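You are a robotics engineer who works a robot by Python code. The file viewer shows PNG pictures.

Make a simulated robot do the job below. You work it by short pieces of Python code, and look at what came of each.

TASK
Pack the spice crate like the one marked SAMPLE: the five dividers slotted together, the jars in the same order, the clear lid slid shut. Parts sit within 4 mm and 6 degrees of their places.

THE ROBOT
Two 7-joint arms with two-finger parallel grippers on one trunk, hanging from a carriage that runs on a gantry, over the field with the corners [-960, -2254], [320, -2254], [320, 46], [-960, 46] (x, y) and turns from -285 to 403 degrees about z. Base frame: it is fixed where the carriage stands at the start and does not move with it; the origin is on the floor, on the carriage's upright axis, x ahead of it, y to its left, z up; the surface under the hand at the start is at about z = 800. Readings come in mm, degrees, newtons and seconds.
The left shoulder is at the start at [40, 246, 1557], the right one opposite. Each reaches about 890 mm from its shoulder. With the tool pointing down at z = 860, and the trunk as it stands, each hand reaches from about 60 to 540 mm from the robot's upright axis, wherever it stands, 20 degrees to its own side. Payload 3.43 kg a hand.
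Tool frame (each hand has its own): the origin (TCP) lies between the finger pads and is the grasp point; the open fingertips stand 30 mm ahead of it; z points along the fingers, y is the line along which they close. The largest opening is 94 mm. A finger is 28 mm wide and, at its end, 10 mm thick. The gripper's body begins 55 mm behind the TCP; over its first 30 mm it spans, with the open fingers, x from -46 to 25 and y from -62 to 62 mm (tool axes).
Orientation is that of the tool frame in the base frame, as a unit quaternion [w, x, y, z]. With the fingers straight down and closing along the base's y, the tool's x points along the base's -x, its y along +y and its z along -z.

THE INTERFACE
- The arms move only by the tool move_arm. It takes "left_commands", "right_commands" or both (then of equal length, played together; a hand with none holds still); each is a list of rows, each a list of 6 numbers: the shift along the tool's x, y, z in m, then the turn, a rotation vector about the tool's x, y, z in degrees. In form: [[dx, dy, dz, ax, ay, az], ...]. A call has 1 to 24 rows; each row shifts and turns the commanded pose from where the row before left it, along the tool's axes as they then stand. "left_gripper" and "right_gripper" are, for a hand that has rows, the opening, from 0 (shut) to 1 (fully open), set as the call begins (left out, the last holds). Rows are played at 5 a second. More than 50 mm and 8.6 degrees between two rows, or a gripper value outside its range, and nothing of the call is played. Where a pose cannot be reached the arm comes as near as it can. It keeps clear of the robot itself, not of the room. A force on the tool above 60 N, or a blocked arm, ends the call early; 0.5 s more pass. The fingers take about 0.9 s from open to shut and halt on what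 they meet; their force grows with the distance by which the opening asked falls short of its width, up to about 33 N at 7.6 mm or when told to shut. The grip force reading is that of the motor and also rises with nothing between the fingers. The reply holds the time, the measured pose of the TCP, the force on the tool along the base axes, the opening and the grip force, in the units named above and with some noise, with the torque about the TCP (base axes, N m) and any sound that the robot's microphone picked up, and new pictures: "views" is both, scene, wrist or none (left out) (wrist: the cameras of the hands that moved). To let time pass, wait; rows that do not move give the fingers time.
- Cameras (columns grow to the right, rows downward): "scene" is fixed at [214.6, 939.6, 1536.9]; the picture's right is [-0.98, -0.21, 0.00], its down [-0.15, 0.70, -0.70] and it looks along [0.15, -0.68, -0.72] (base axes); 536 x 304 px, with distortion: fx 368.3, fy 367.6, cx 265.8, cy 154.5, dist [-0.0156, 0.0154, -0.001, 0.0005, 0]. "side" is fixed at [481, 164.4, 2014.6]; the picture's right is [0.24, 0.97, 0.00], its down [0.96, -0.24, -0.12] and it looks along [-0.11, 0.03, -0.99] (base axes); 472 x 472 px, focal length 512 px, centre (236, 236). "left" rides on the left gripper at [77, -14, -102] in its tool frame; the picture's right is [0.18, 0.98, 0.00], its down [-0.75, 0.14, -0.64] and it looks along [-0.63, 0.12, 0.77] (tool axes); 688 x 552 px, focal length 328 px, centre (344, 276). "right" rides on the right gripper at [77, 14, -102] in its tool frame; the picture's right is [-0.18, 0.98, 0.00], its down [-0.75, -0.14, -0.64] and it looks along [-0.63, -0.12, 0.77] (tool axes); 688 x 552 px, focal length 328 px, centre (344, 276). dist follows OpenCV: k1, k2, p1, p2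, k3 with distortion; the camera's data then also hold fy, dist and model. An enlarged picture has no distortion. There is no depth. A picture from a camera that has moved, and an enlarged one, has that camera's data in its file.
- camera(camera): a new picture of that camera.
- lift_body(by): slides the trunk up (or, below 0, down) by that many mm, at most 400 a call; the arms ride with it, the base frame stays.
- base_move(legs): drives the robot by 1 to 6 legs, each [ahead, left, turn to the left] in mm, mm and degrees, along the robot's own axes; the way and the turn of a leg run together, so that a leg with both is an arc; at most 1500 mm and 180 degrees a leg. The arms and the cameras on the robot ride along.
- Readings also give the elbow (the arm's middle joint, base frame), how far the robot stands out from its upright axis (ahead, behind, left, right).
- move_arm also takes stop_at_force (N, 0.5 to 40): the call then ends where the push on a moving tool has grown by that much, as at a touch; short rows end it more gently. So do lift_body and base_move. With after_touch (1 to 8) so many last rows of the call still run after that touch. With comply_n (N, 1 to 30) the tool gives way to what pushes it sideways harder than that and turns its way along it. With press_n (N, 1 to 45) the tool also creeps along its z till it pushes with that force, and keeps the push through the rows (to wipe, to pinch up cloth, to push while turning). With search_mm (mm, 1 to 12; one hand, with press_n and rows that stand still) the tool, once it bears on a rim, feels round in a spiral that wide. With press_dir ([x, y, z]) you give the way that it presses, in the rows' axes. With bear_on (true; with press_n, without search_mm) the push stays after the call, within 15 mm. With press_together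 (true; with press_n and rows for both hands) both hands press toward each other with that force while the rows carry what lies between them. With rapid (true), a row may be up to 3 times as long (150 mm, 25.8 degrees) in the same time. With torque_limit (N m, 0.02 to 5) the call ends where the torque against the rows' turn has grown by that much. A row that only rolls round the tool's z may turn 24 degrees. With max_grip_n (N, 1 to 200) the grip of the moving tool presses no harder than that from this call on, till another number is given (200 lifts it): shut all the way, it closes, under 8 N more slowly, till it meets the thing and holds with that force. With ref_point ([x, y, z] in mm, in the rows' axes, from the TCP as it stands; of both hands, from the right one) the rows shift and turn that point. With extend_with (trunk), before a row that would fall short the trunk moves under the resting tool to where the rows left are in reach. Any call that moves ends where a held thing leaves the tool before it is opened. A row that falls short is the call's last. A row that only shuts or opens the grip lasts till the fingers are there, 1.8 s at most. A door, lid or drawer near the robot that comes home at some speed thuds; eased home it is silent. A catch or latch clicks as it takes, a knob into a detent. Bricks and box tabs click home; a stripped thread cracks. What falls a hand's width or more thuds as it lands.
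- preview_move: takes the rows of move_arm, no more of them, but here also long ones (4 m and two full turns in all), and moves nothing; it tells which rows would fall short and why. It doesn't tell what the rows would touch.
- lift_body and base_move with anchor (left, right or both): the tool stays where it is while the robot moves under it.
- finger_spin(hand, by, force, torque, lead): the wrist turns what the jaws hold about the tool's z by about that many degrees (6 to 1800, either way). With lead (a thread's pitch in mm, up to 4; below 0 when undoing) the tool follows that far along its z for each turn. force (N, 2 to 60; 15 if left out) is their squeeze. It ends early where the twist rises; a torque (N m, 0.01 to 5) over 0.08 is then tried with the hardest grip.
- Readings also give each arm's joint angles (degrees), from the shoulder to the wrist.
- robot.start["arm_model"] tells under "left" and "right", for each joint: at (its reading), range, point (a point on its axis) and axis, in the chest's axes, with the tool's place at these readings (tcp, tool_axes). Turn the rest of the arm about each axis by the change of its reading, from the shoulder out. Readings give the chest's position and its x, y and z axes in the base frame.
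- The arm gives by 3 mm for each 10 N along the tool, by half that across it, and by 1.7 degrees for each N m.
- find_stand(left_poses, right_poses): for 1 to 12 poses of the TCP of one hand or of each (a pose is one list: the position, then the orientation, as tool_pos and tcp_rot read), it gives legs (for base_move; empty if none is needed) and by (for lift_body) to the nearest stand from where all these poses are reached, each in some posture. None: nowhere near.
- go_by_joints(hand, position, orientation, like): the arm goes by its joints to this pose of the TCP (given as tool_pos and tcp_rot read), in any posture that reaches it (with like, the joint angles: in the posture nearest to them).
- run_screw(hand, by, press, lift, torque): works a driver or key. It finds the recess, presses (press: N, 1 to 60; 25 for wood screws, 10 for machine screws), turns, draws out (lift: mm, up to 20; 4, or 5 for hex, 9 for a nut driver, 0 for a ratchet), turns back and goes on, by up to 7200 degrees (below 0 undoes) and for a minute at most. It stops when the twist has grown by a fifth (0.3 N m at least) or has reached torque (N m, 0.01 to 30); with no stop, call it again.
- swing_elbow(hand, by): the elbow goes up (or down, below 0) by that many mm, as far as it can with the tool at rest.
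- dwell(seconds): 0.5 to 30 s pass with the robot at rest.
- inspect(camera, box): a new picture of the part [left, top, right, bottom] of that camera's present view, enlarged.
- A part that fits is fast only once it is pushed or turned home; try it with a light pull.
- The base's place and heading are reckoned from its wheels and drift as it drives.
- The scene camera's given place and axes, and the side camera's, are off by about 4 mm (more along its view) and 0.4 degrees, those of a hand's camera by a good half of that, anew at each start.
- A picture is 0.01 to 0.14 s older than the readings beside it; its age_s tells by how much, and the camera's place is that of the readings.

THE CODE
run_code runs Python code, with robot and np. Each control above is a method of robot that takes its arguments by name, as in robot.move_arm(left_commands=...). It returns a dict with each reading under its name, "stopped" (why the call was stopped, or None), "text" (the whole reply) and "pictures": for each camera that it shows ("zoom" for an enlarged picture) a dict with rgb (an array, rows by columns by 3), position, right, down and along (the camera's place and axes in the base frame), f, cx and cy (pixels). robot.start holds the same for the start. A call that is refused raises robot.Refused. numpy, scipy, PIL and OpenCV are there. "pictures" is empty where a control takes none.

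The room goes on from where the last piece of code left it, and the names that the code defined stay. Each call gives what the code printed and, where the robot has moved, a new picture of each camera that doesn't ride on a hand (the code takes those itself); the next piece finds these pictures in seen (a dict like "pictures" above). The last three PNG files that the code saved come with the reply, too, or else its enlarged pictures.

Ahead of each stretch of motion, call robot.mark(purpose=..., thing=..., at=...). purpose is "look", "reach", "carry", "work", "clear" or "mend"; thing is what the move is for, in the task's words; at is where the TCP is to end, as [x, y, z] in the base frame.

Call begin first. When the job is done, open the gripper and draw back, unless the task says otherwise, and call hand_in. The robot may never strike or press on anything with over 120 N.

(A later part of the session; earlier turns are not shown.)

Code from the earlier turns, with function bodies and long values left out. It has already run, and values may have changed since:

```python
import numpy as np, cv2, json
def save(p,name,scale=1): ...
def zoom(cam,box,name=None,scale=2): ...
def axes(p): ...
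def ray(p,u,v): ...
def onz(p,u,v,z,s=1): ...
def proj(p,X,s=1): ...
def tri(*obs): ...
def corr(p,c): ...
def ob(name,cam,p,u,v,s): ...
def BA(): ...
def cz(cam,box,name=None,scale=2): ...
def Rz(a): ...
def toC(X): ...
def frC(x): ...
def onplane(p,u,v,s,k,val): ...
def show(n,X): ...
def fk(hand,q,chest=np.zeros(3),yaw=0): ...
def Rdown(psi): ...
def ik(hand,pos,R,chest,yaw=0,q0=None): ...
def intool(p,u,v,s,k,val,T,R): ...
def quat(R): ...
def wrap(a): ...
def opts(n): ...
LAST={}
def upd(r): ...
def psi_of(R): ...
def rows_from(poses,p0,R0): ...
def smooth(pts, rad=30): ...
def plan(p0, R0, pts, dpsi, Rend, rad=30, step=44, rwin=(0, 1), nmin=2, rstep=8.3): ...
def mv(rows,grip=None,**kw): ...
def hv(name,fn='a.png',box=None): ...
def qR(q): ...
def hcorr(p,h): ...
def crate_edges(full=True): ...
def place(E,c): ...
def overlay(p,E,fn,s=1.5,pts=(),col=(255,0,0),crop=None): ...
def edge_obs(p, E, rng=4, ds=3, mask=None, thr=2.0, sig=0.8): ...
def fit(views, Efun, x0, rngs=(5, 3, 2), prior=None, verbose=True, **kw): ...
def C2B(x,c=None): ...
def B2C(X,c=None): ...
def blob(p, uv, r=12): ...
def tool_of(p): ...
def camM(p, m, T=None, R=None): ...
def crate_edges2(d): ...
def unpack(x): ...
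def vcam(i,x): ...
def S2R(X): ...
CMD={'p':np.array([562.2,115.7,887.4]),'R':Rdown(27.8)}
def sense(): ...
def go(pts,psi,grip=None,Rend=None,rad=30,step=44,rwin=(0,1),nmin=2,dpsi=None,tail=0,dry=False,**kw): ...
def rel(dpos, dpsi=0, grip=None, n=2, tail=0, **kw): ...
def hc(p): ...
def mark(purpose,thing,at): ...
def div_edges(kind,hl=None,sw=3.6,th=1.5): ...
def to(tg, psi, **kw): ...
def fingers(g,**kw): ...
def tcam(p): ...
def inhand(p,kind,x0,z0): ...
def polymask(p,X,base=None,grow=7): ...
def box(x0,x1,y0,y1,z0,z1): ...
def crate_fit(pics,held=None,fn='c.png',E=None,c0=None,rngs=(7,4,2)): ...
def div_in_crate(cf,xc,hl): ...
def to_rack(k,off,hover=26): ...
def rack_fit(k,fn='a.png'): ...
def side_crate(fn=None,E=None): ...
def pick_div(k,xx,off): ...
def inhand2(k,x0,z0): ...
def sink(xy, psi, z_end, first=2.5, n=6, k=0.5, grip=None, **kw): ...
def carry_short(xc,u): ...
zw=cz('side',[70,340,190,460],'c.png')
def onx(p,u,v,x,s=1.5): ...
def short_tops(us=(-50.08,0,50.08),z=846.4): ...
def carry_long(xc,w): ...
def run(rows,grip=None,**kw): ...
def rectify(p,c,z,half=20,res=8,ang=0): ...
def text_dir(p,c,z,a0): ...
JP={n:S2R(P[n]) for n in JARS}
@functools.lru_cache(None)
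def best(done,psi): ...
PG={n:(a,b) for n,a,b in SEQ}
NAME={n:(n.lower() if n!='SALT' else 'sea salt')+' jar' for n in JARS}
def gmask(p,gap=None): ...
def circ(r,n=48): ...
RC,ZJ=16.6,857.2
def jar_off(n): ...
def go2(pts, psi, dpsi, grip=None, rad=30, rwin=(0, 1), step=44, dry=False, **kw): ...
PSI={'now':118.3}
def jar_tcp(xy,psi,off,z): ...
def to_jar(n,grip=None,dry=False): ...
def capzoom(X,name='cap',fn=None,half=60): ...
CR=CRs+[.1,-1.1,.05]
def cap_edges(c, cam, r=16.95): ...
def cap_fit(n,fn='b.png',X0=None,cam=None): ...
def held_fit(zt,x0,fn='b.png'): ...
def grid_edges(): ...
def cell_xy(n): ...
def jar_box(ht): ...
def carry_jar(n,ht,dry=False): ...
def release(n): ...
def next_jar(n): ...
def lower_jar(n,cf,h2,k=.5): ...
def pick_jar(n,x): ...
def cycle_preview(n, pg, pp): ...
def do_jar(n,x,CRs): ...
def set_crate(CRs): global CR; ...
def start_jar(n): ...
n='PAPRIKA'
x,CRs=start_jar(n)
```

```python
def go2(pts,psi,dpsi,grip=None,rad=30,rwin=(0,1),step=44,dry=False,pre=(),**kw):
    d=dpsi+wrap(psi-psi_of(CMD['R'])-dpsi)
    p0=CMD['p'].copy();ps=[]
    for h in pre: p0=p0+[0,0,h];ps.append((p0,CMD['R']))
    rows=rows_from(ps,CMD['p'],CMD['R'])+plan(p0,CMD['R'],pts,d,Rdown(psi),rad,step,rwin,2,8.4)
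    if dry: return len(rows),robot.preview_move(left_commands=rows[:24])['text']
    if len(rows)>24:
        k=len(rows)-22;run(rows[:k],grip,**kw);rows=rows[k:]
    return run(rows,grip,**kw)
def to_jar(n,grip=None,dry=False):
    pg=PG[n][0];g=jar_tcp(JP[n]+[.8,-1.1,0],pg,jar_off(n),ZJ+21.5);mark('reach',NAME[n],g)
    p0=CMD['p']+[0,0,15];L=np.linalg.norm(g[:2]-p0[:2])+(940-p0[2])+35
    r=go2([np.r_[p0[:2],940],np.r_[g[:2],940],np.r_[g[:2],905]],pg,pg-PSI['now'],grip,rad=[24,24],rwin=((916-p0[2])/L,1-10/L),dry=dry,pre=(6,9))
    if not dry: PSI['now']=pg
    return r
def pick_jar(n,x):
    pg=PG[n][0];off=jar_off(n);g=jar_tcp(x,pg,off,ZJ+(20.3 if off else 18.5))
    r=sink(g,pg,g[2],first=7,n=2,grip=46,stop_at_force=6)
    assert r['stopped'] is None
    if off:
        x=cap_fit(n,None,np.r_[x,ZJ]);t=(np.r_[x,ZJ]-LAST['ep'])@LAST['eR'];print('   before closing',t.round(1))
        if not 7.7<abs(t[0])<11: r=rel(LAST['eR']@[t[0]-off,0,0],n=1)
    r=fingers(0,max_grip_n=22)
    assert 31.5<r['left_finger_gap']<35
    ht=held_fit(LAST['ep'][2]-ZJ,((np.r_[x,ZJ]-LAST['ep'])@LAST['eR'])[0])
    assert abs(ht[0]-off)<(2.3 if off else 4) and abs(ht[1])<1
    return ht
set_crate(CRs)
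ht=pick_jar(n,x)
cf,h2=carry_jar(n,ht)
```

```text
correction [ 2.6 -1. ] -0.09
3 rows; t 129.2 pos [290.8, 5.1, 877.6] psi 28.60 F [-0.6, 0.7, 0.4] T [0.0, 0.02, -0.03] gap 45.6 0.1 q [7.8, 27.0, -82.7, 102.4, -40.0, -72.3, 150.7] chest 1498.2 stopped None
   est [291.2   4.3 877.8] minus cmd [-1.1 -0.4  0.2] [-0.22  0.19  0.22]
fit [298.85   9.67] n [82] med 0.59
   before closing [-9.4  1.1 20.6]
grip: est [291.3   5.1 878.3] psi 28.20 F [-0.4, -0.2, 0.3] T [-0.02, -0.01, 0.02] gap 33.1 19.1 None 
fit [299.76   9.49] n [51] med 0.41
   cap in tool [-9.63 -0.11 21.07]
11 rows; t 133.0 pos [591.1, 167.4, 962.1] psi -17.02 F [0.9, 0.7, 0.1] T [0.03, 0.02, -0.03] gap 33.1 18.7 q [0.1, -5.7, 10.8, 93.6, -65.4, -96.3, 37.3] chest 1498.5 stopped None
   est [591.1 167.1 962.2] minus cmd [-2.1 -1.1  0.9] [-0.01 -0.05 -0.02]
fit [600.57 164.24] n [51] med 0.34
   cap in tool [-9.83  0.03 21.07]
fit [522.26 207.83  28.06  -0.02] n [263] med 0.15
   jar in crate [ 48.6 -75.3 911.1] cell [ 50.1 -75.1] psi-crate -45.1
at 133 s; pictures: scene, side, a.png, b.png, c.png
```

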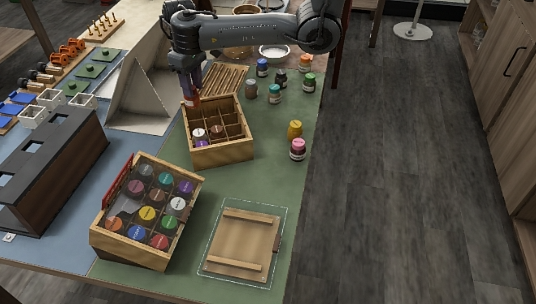

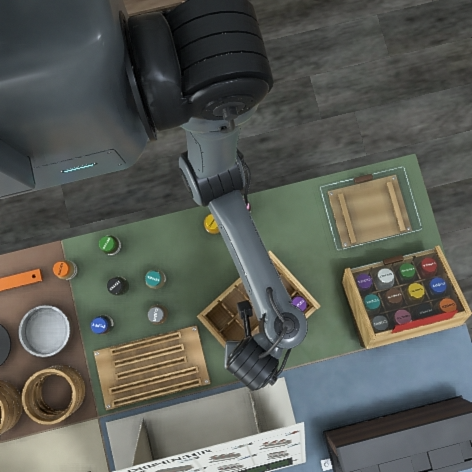

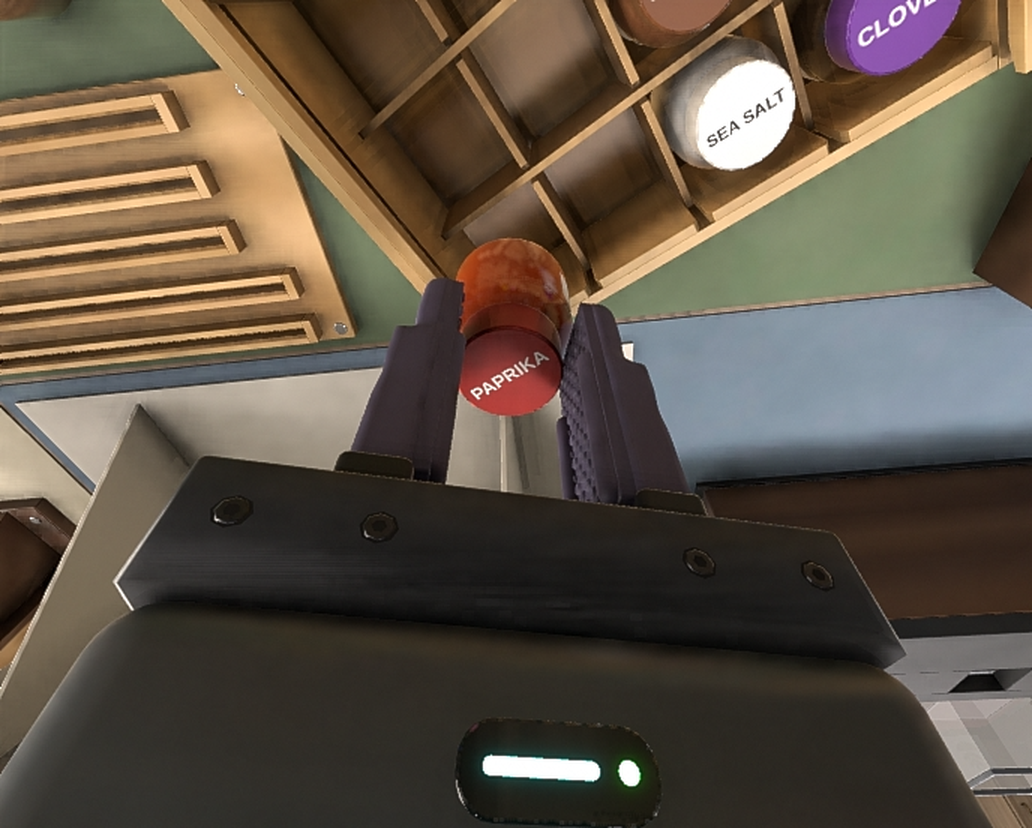

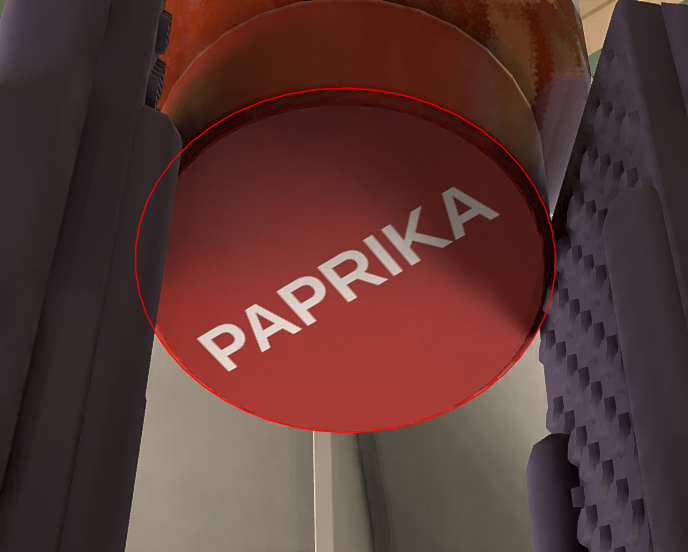

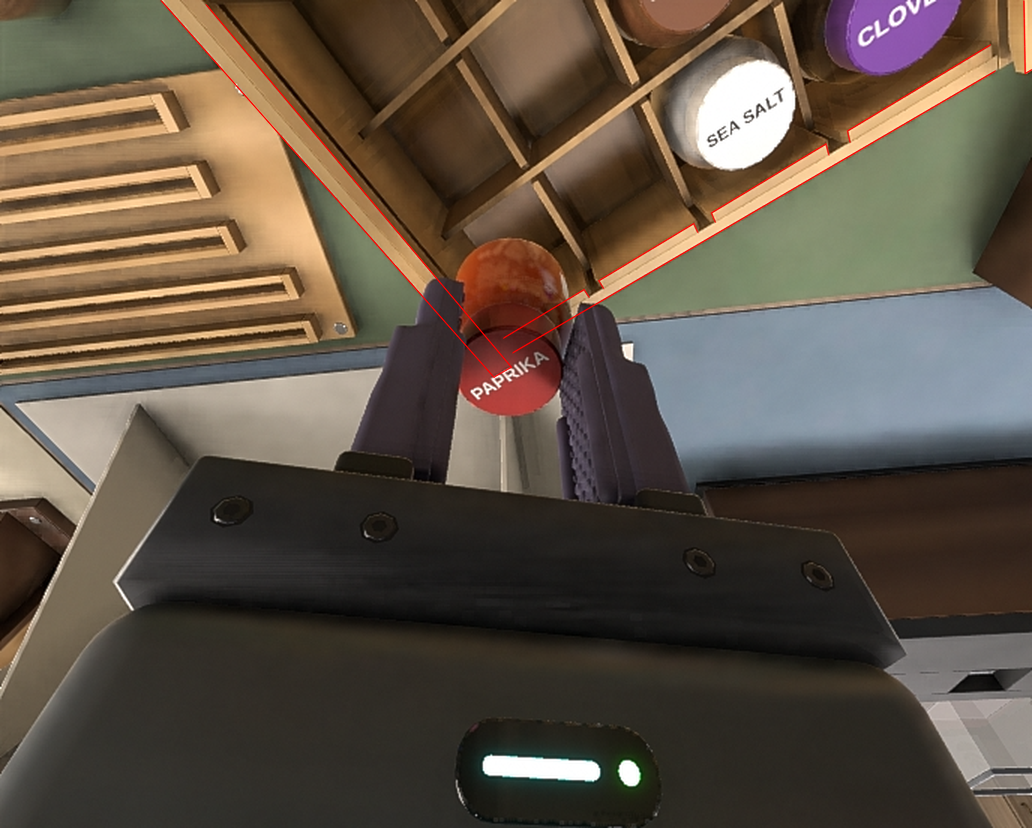

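```python
r,cf2=lower_jar(n,cf,h2)
r=release(n)
n='GINGER';x,CRs=start_jar(n);print(jar_off(n))
```

```text
correction [-0.3  0.6] 0.09
7 rows; t 137.1 pos [594.4, 169.0, 884.3] psi -17.02 F [-0.4, -0.2, 0.6] T [-0.02, -0.06, -0.01] gap 33.1 18.7 q [2.6, 10.6, -9.3, 80.2, -50.8, -75.9, 41.9] chest 1498.5 stopped stopped in row 7 (left hand): the force on the tool changed by as much as was asked; the commanded pose now lies on the row's line, as far along as the tool got
   >> stopped in row 7 (left hand): the force on the tool changed by as much as was asked; the commanded pose now lies on the row's line, as far along as the tool got
   est [594.7 170.  884.2] minus cmd [2.  1.4 0.7] [-0.03 -0.11 -0.14]
fit [604.18 167.13] n [51] med 0.28
   cap in tool [-9.88  0.01 21.07]
fit [524.06 208.44  27.96   0.15] n [205] med 0.23
   jar bottom in crate [ 51.5 -74.1 805.8] cell [ 50.1 -75.1]
grip: est [593.5 168.4 884.5] psi -17.08 F [-0.2, -1.2, 0.9] T [0.02, 0.0, 0.0] gap 36.8 0.1 None 
every row is in reach
15 rows; t 141.2 pos [321.4, -190.3, 905.3] psi -72.18 F [0.2, 0.5, -0.4] T [-0.02, -0.01, -0.01] gap 36.8 0.1 q [8.9, -6.0, -76.8, 75.6, -49.0, -80.2, 53.2] chest 1499.6 stopped None
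   est [ 321.3 -190.3  906.3] minus cmd [-0.3  1.9  1.3] [-0.03  0.05  0.06]
fit [ 325.11 -199.98] n [81] med 0.38
   jar at [ 325.1 -200. ] expected [ 323.7 -200.1]
fit [523.71 206.64  28.14] n [491] med 0.06
[522.96 208.98  27.88]
-9.5
at 141 s; pictures: scene, side, a.png, b.png, c.png
```

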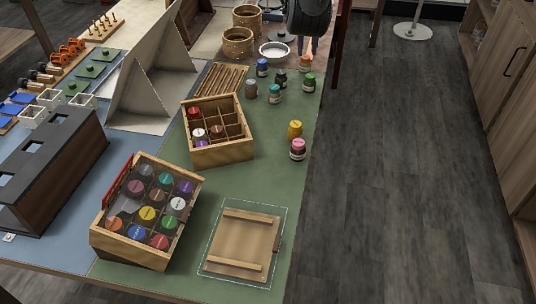

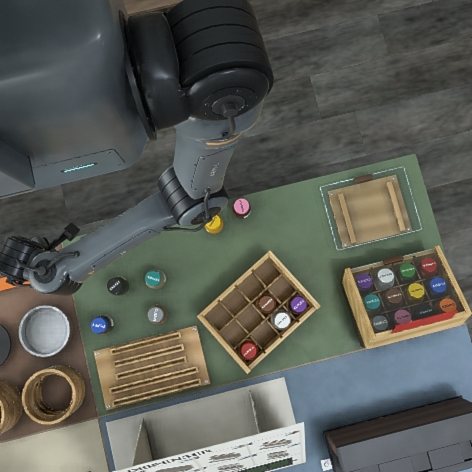

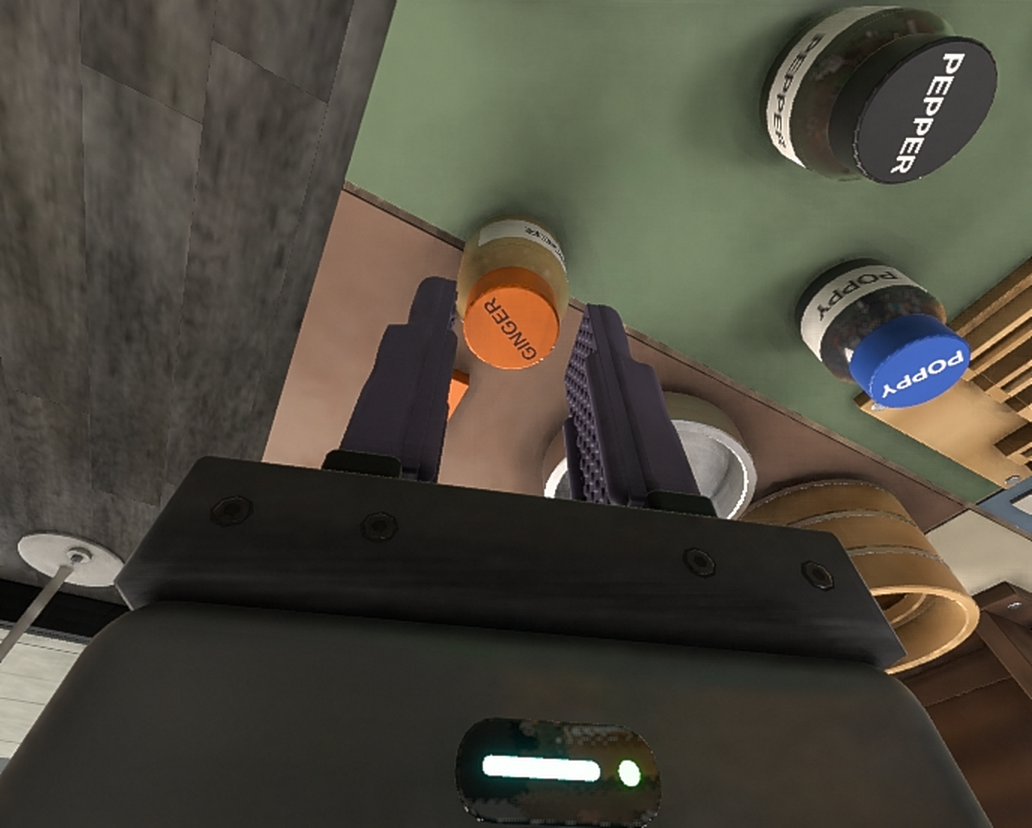

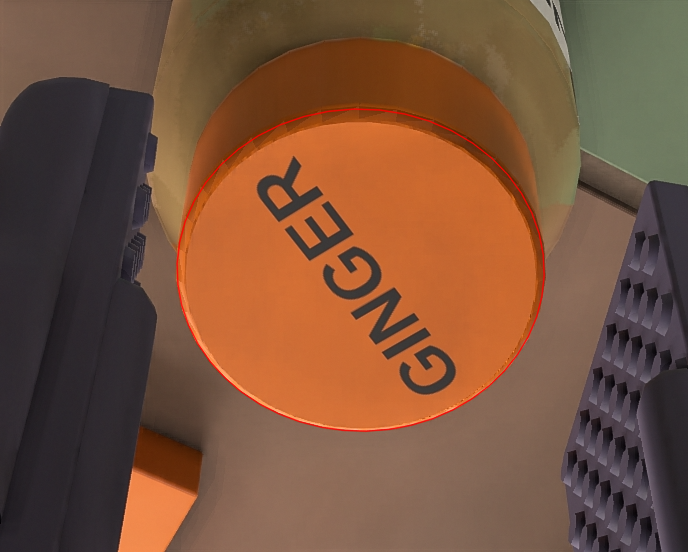

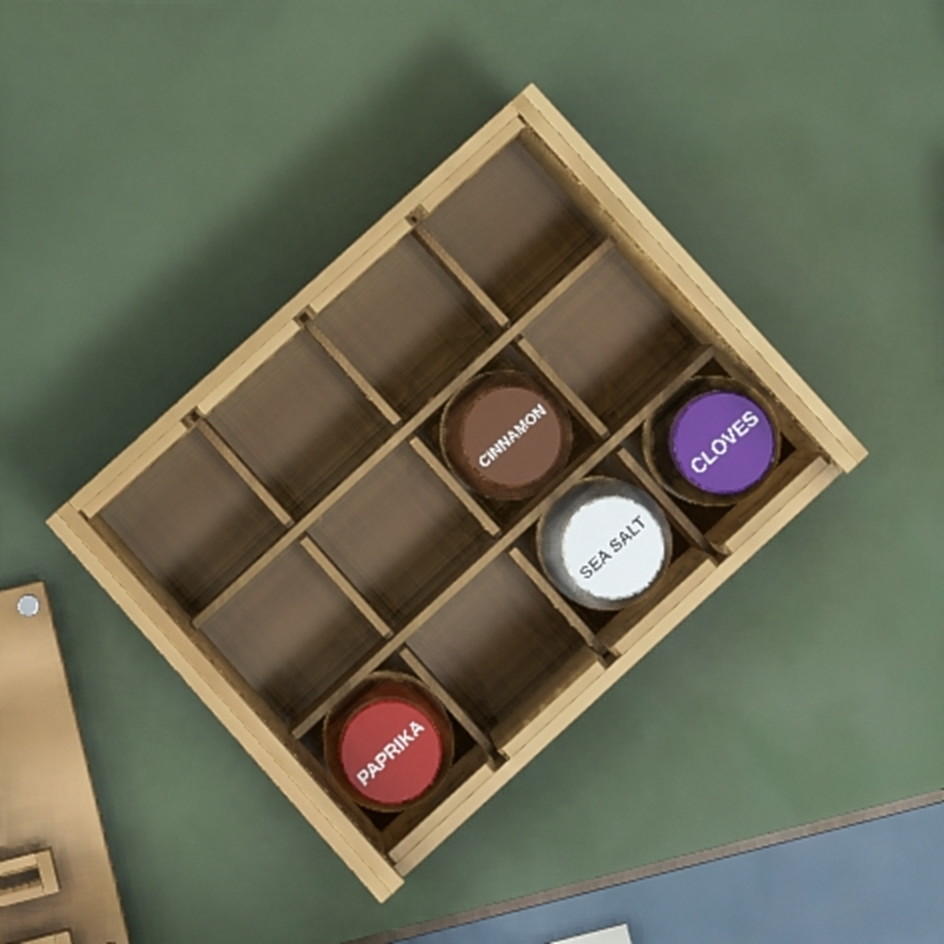

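```python
do_jar(n,x,CRs)
```

```text
correction [0.8 0.1] -0.04
3 rows; t 142.9 pos [322.4, -192.5, 876.5] psi -72.18 F [-0.1, -0.9, -0.4] T [0.03, -0.02, -0.02] gap 46.0 0.0 q [13.0, -7.1, -82.5, 69.3, -45.8, -73.0, 54.8] chest 1499.4 stopped None
   est [ 323.1 -192.4  876. ] minus cmd [ 0.8 -0.7 -0.9] [-0.07  0.03  0.11]
fit [ 324.66 -201.08] n [83] med 0.31
   before closing [-8.7 -1.1 18.8]
grip: est [ 323.2 -192.2  876. ] psi -72.11 F [-0.4, -0.3, -0.2] T [0.0, -0.01, 0.0] gap 33.0 18.9 None 
fit [ 325.94 -200.74] n [51] med 0.2
   cap in tool [-8.93  0.02 18.82]
12 rows; t 147.0 pos [516.0, 127.8, 960.0] psi -106.99 F [-0.1, -1.1, -0.8] T [-0.02, -0.03, -0.01] gap 33.0 18.9 q [-12.2, -6.4, 4.3, 104.8, -65.1, -95.5, -47.7] chest 1499.8 stopped None
   est [516.6 127.8 960.2] minus cmd [-0.2  0.9  1.2] [-0.4   0.16 -0.05]
fit [513.91 118.96] n [51] med 0.22
   cap in tool [-9.13  0.04 18.82]
fit [523.11 208.07  28.02  -0.19] n [253] med 0.11
   jar in crate [-50.1 -74.5 911.4] cell [-49.8 -75.1] psi-crate -135.1
   correction [0.5 0.3] 0.06
7 rows; t 151.0 pos [517.6, 126.4, 881.5] psi -106.99 F [0.4, -0.7, 0.4] T [0.03, 0.02, 0.02] gap 33.0 19.2 q [-6.4, 13.3, -17.5, 91.0, -50.5, -75.6, -38.3] chest 1499.7 stopped stopped in row 7 (left hand): the force on the tool changed by as much as was asked; the commanded pose now lies on the row's line, as far along as the tool got
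   >> stopped in row 7 (left hand): the force on the tool changed by as much as was asked; the commanded pose now lies on the row's line, as far along as the tool got
   est [518.3 126.4 881.8] minus cmd [ 1.  -1.   0.7] [-0.43  0.12 -0.07]
fit [515.66 117.47] n [51] med 0.24
   cap in tool [-9.14  0.06 18.82]
fit [523.31 208.13  28.02   0.28] n [202] med 0.18
   jar bottom in crate [-49.6 -76.8 805.6] cell [-49.8 -75.1]
grip: est [517.6 126.2 882.2] psi -107.05 F [-1.4, 1.2, 0.1] T [0.04, 0.03, -0.02] gap 36.7 0.0 None
at 152 s; pictures: scene, side, b.png, c.png, a.png
```

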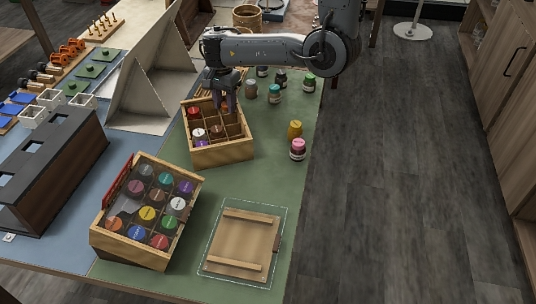

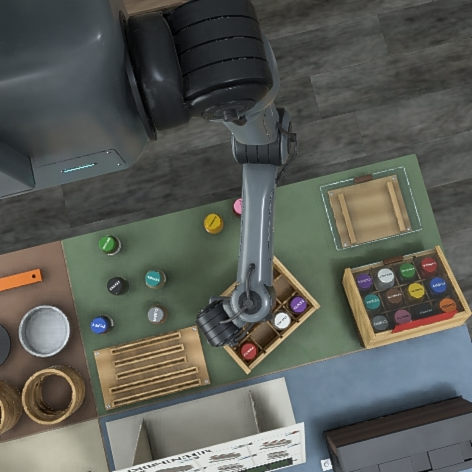

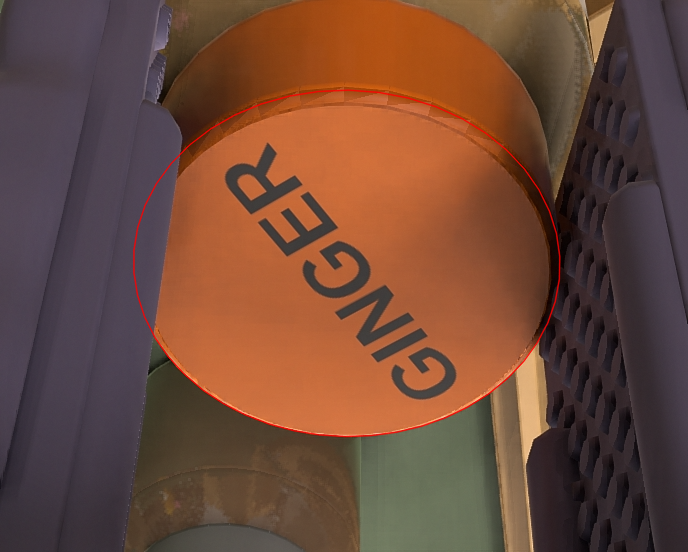

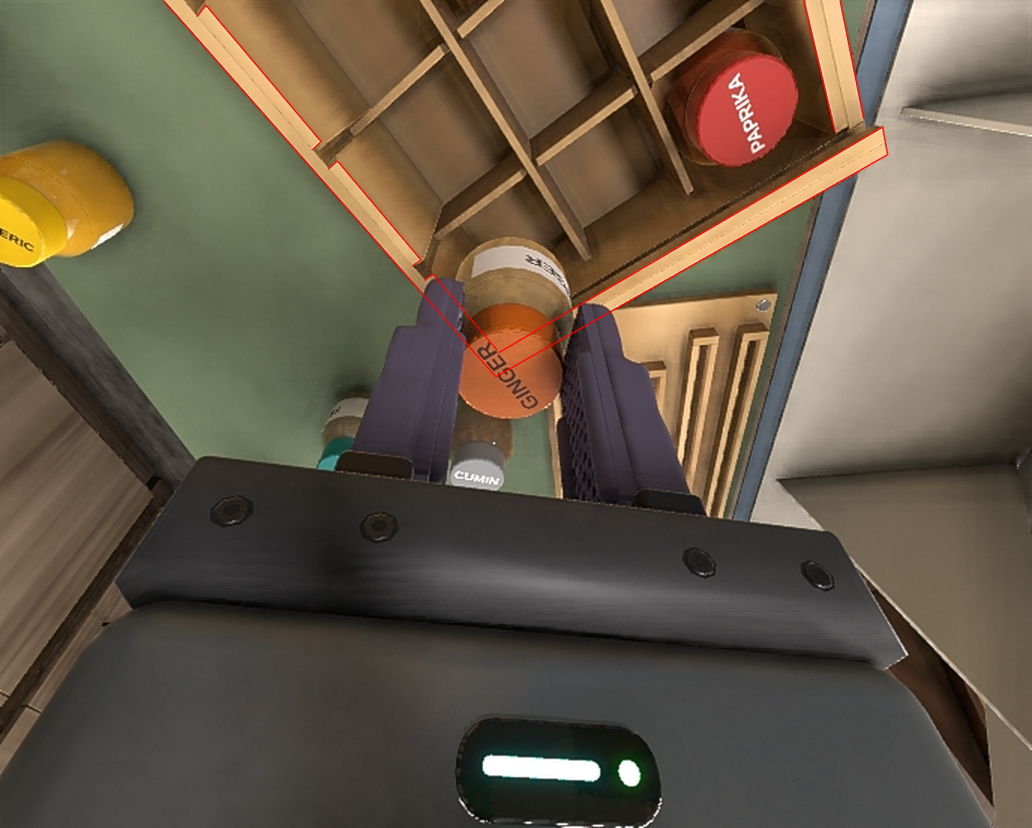

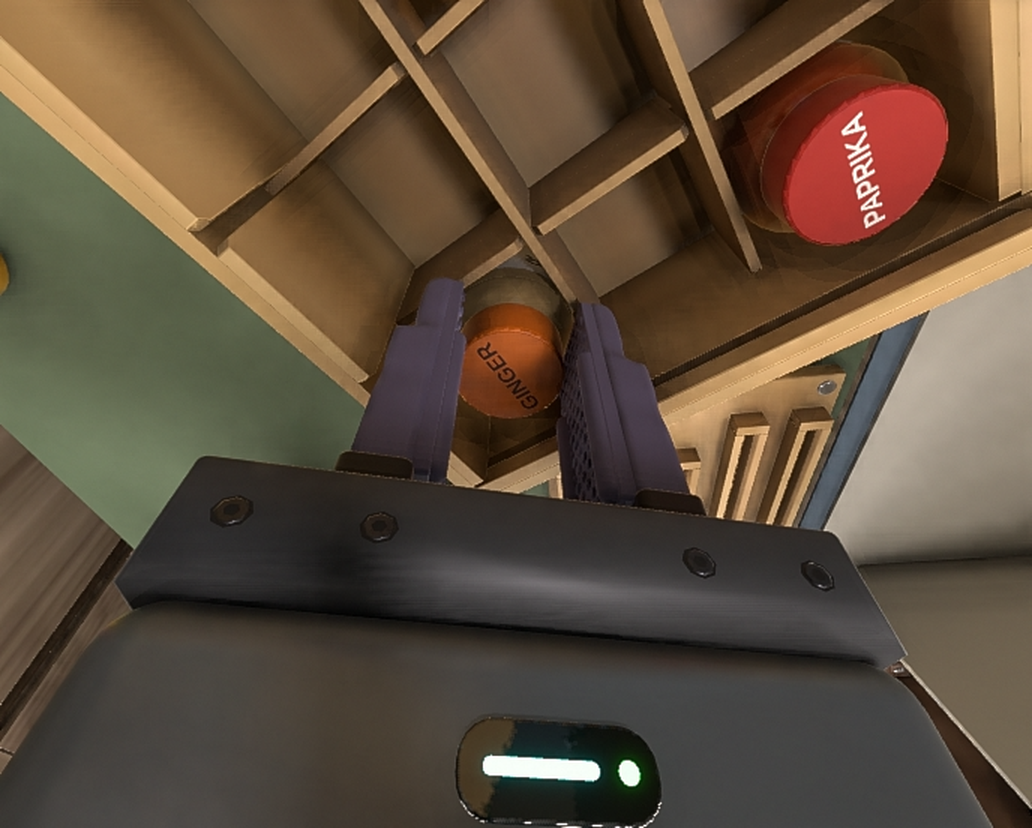

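```python
n='OREGANO';x,CRs=start_jar(n)
```

```text
every row is in reach
12 rows; t 154.6 pos [293.8, -90.4, 906.6] psi -132.71 F [-0.8, -0.3, 0.0] T [0.03, 0.01, 0.01] gap 36.9 0.1 q [2.3, 11.5, -74.8, 95.5, -46.5, -82.9, -11.4] chest 1499.8 stopped None
   est [294.  -90.2 906.2] minus cmd [ 0.9 -1.4  1.2] [ 0.09 -0.07  0.27]
fit [293.24 -88.21] n [69] med 0.49
   jar at [293.2 -88.2] expected [292.3 -87.8]
fit [524.42 205.9   28.4 ] n [490] med 0.06
[523.68 208.24  28.14]
at 155 s; pictures: scene, side, a.png, b.png, c.png
```

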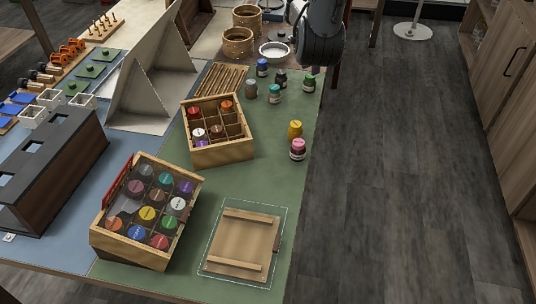

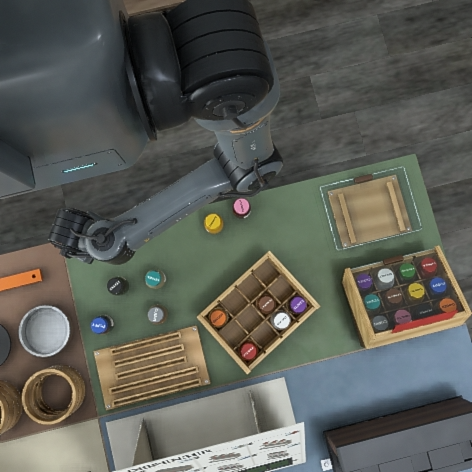

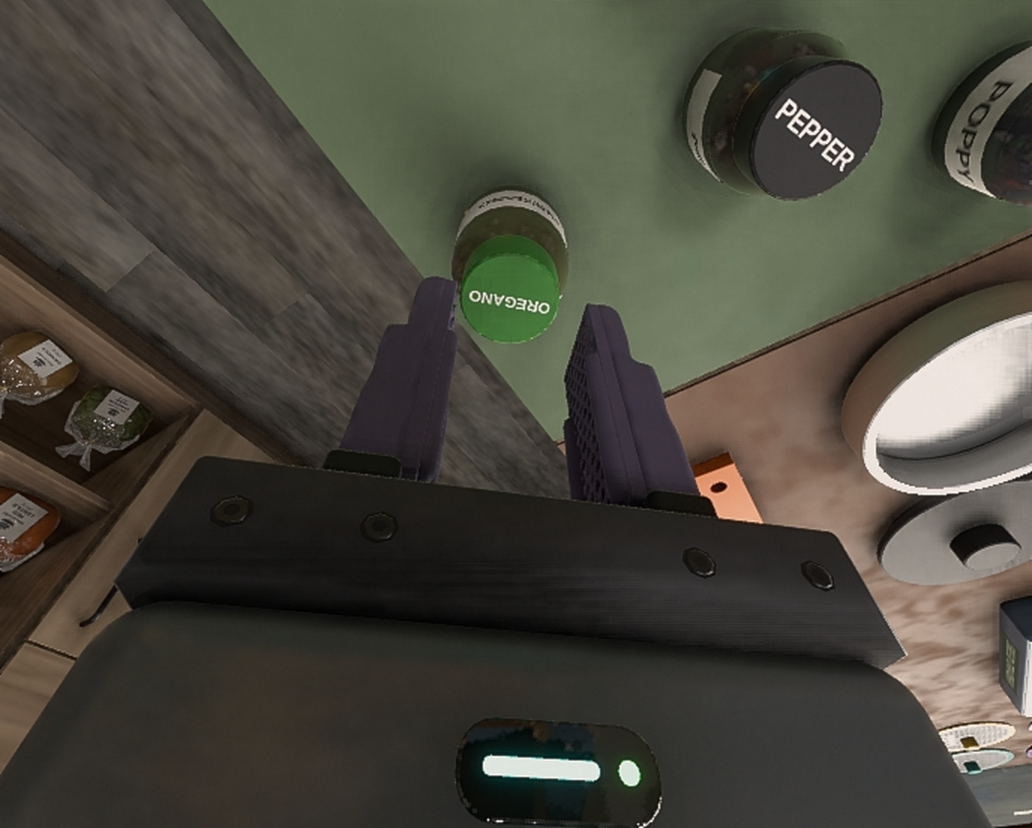

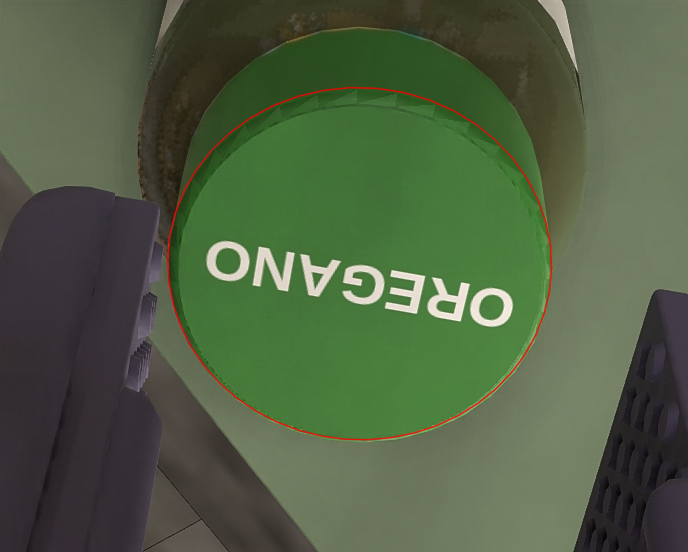

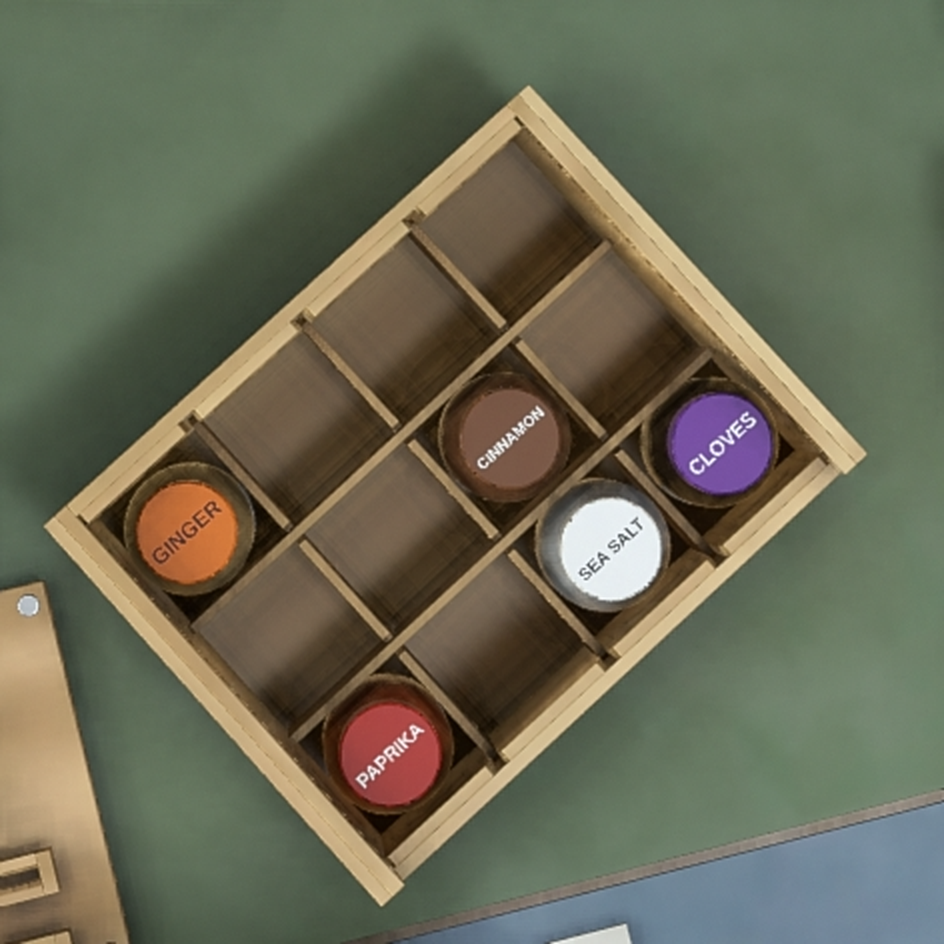

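```python
ext=[(S2R(onz(zw,*uv,1000,2))-[617.9,-86.3,886.5])@Rdown(90) for uv in[(34,610),(75,688),(70,577)]];print(np.round(ext))
c=C2B(np.r_[cell_xy(n),0]);cam=[c+Rdown(PG[n][1])@e for e in ext];print(np.round(cam))
assert max(q[0] for q in cam)<700
do_jar(n,x,CRs)
```

```text
[[ 101.   -9. -115.]
 [  95.  -29. -115.]
 [  90.   -4. -115.]]
[[663. 265. 115.]
 [648. 280. 115.]
 [657. 256. 115.]]
   correction [-0.3  1.4] -0.16
3 rows; t 156.2 pos [295.2, -87.1, 875.7] psi -133.23 F [-0.2, 0.7, 0.0] T [0.0, 0.01, -0.01] gap 45.7 0.1 q [7.4, 11.7, -81.6, 90.2, -41.6, -76.4, -10.8] chest 1499.8 stopped None
   est [295.4 -87.2 875.5] minus cmd [2.5 0.4 0.3] [-0.02 -0.06 -0.13]
grip: est [295.3 -87.1 875.4] psi -133.25 F [-0.9, -1.3, -0.4] T [0.0, -0.02, -0.01] gap 33.1 18.7 None 
fit [293.88 -88.59] n [46] med 0.5
   cap in tool [-2.02 -0.05 18.24]
13 rows; t 160.3 pos [583.8, 211.8, 959.7] psi -151.62 F [0.1, -0.1, -0.1] T [0.02, -0.01, 0.01] gap 33.1 18.9 q [-1.2, -5.5, 17.4, 95.4, -64.2, -95.5, -105.3] chest 1499.1 stopped None
   est [583.9 211.5 960. ] minus cmd [2.4 1.6 1.5] [ 0.12 -0.2   0.13]
fit [581.98 210.39] n [47] med 0.28
   cap in tool [-2.27  0.04 18.24]
fit [524.16 207.19  28.27  -0.59] n [430] med 0.1
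   jar in crate [ 52.6 -24.6 911.7] cell [ 50.1  -25.03] psi-crate -179.9
   correction [-0.7 -0.8] -0.05
7 rows; t 164.3 pos [580.9, 209.5, 880.2] psi -151.62 F [0.1, 0.2, 0.5] T [0.01, -0.02, -0.02] gap 33.1 18.8 q [-1.0, 11.7, -3.7, 82.4, -50.5, -75.0, -98.2] chest 1499.0 stopped stopped in row 7 (left hand): the force on the tool changed by as much as was asked; the commanded pose now lies on the row's line, as far along as the tool got
   >> stopped in row 7 (left hand): the force on the tool changed by as much as was asked; the commanded pose now lies on the row's line, as far along as the tool got
   est [581.2 209.5 880.3] minus cmd [0.1 0.2 0.7] [ 0.04 -0.22  0.17]
fit [579.22 208.36] n [43] med 0.22
   cap in tool [-2.32  0.06 18.24]
fit [524.16 207.81  28.24  -0.99] n [319] med 0.11
   jar bottom in crate [ 49.  -25.6 805.9] cell [ 50.1  -25.03]
grip: est [581.  209.5 880.3] psi -151.62 F [0.8, -0.2, -0.5] T [0.01, 0.02, 0.0] gap 39.8 0.1 None
at 165 s; pictures: scene, side, b.png, c.png, a.png
```

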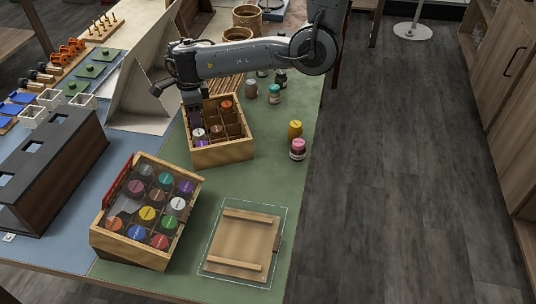

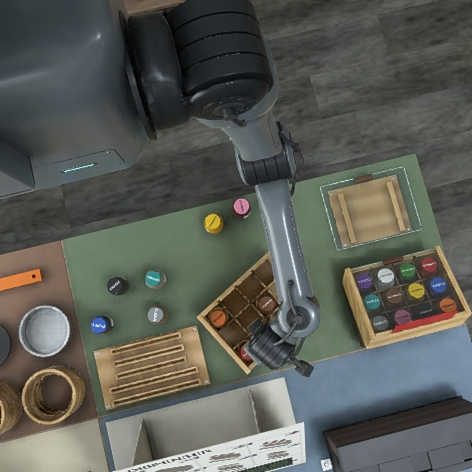

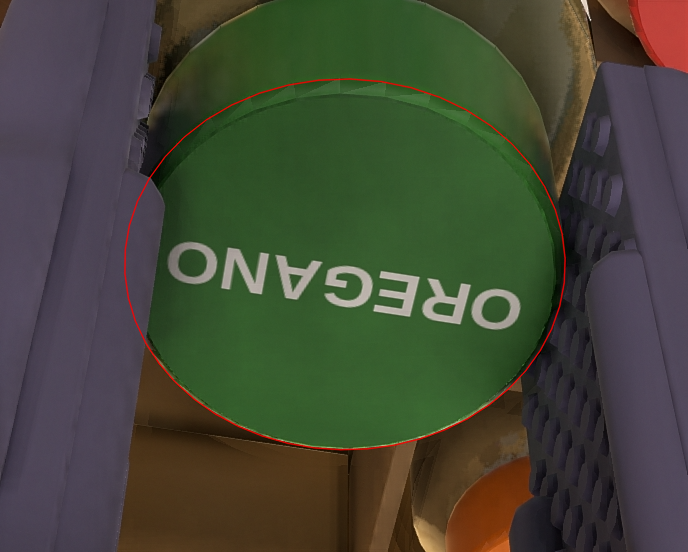

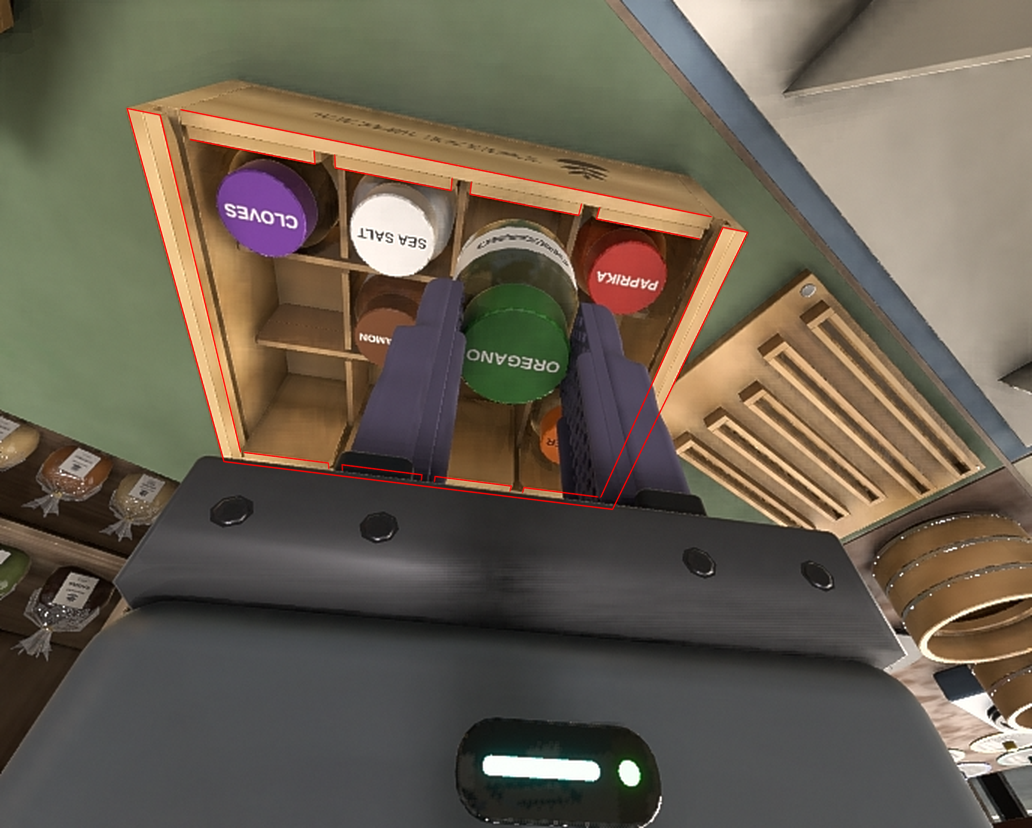

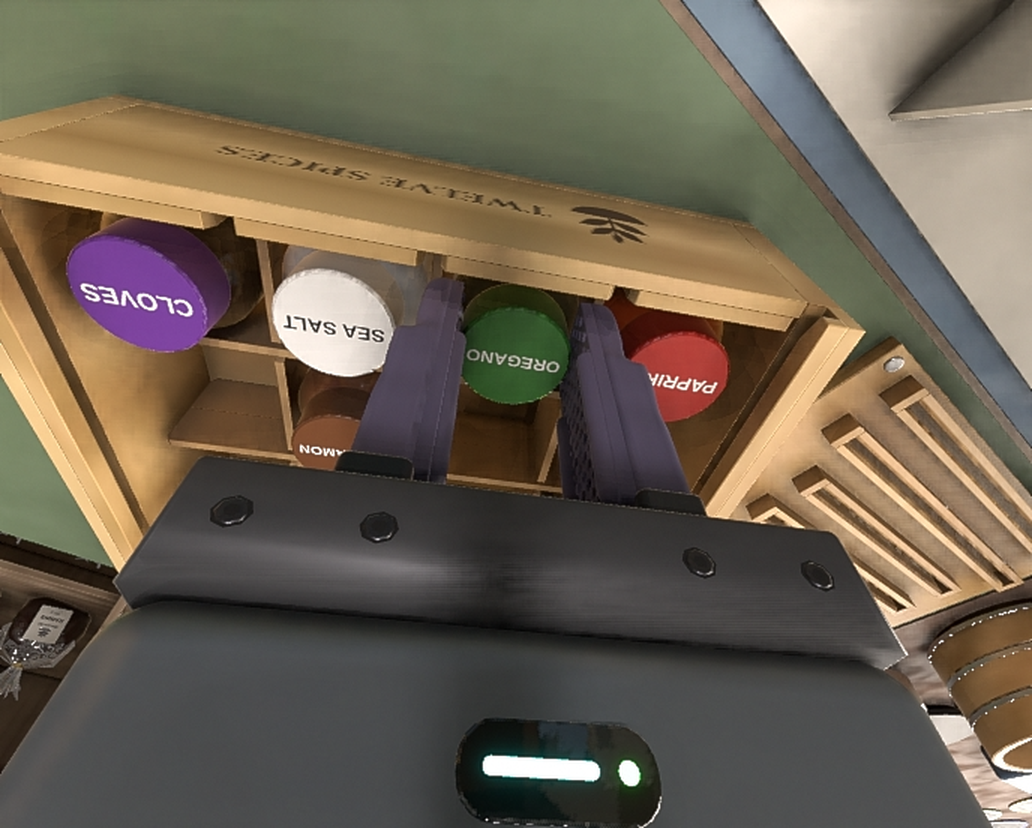

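```python
def release(n):
    mark('clear',NAME[n],CMD['p']+[0,0,50]);return fingers(37.4)
n='CUMIN';x,CRs=start_jar(n);print(jar_off(n))
```

```text
every row is in reach
10 rows; t 167.8 pos [467.2, -20.9, 904.1] psi -156.21 F [-0.7, -1.3, 0.3] T [-0.03, -0.02, 0.02] gap 36.8 0.1 q [-1.0, 8.5, -41.2, 91.1, -47.0, -82.4, -67.9] chest 1499.1 stopped None
   est [467.5 -21.4 903.7] minus cmd [ 0.4 -0.6 -1.3] [ 0.25 -0.12 -0.04]
fit [475.3  -16.85] n [81] med 0.32
   jar at [475.3 -16.8] expected [475.  -15.9]
fit [524.42 205.9   28.4 ] n [490] med 0.06
[523.68 208.24  28.14]
9.5
at 168 s; pictures: scene, side, a.png, b.png, c.png
```

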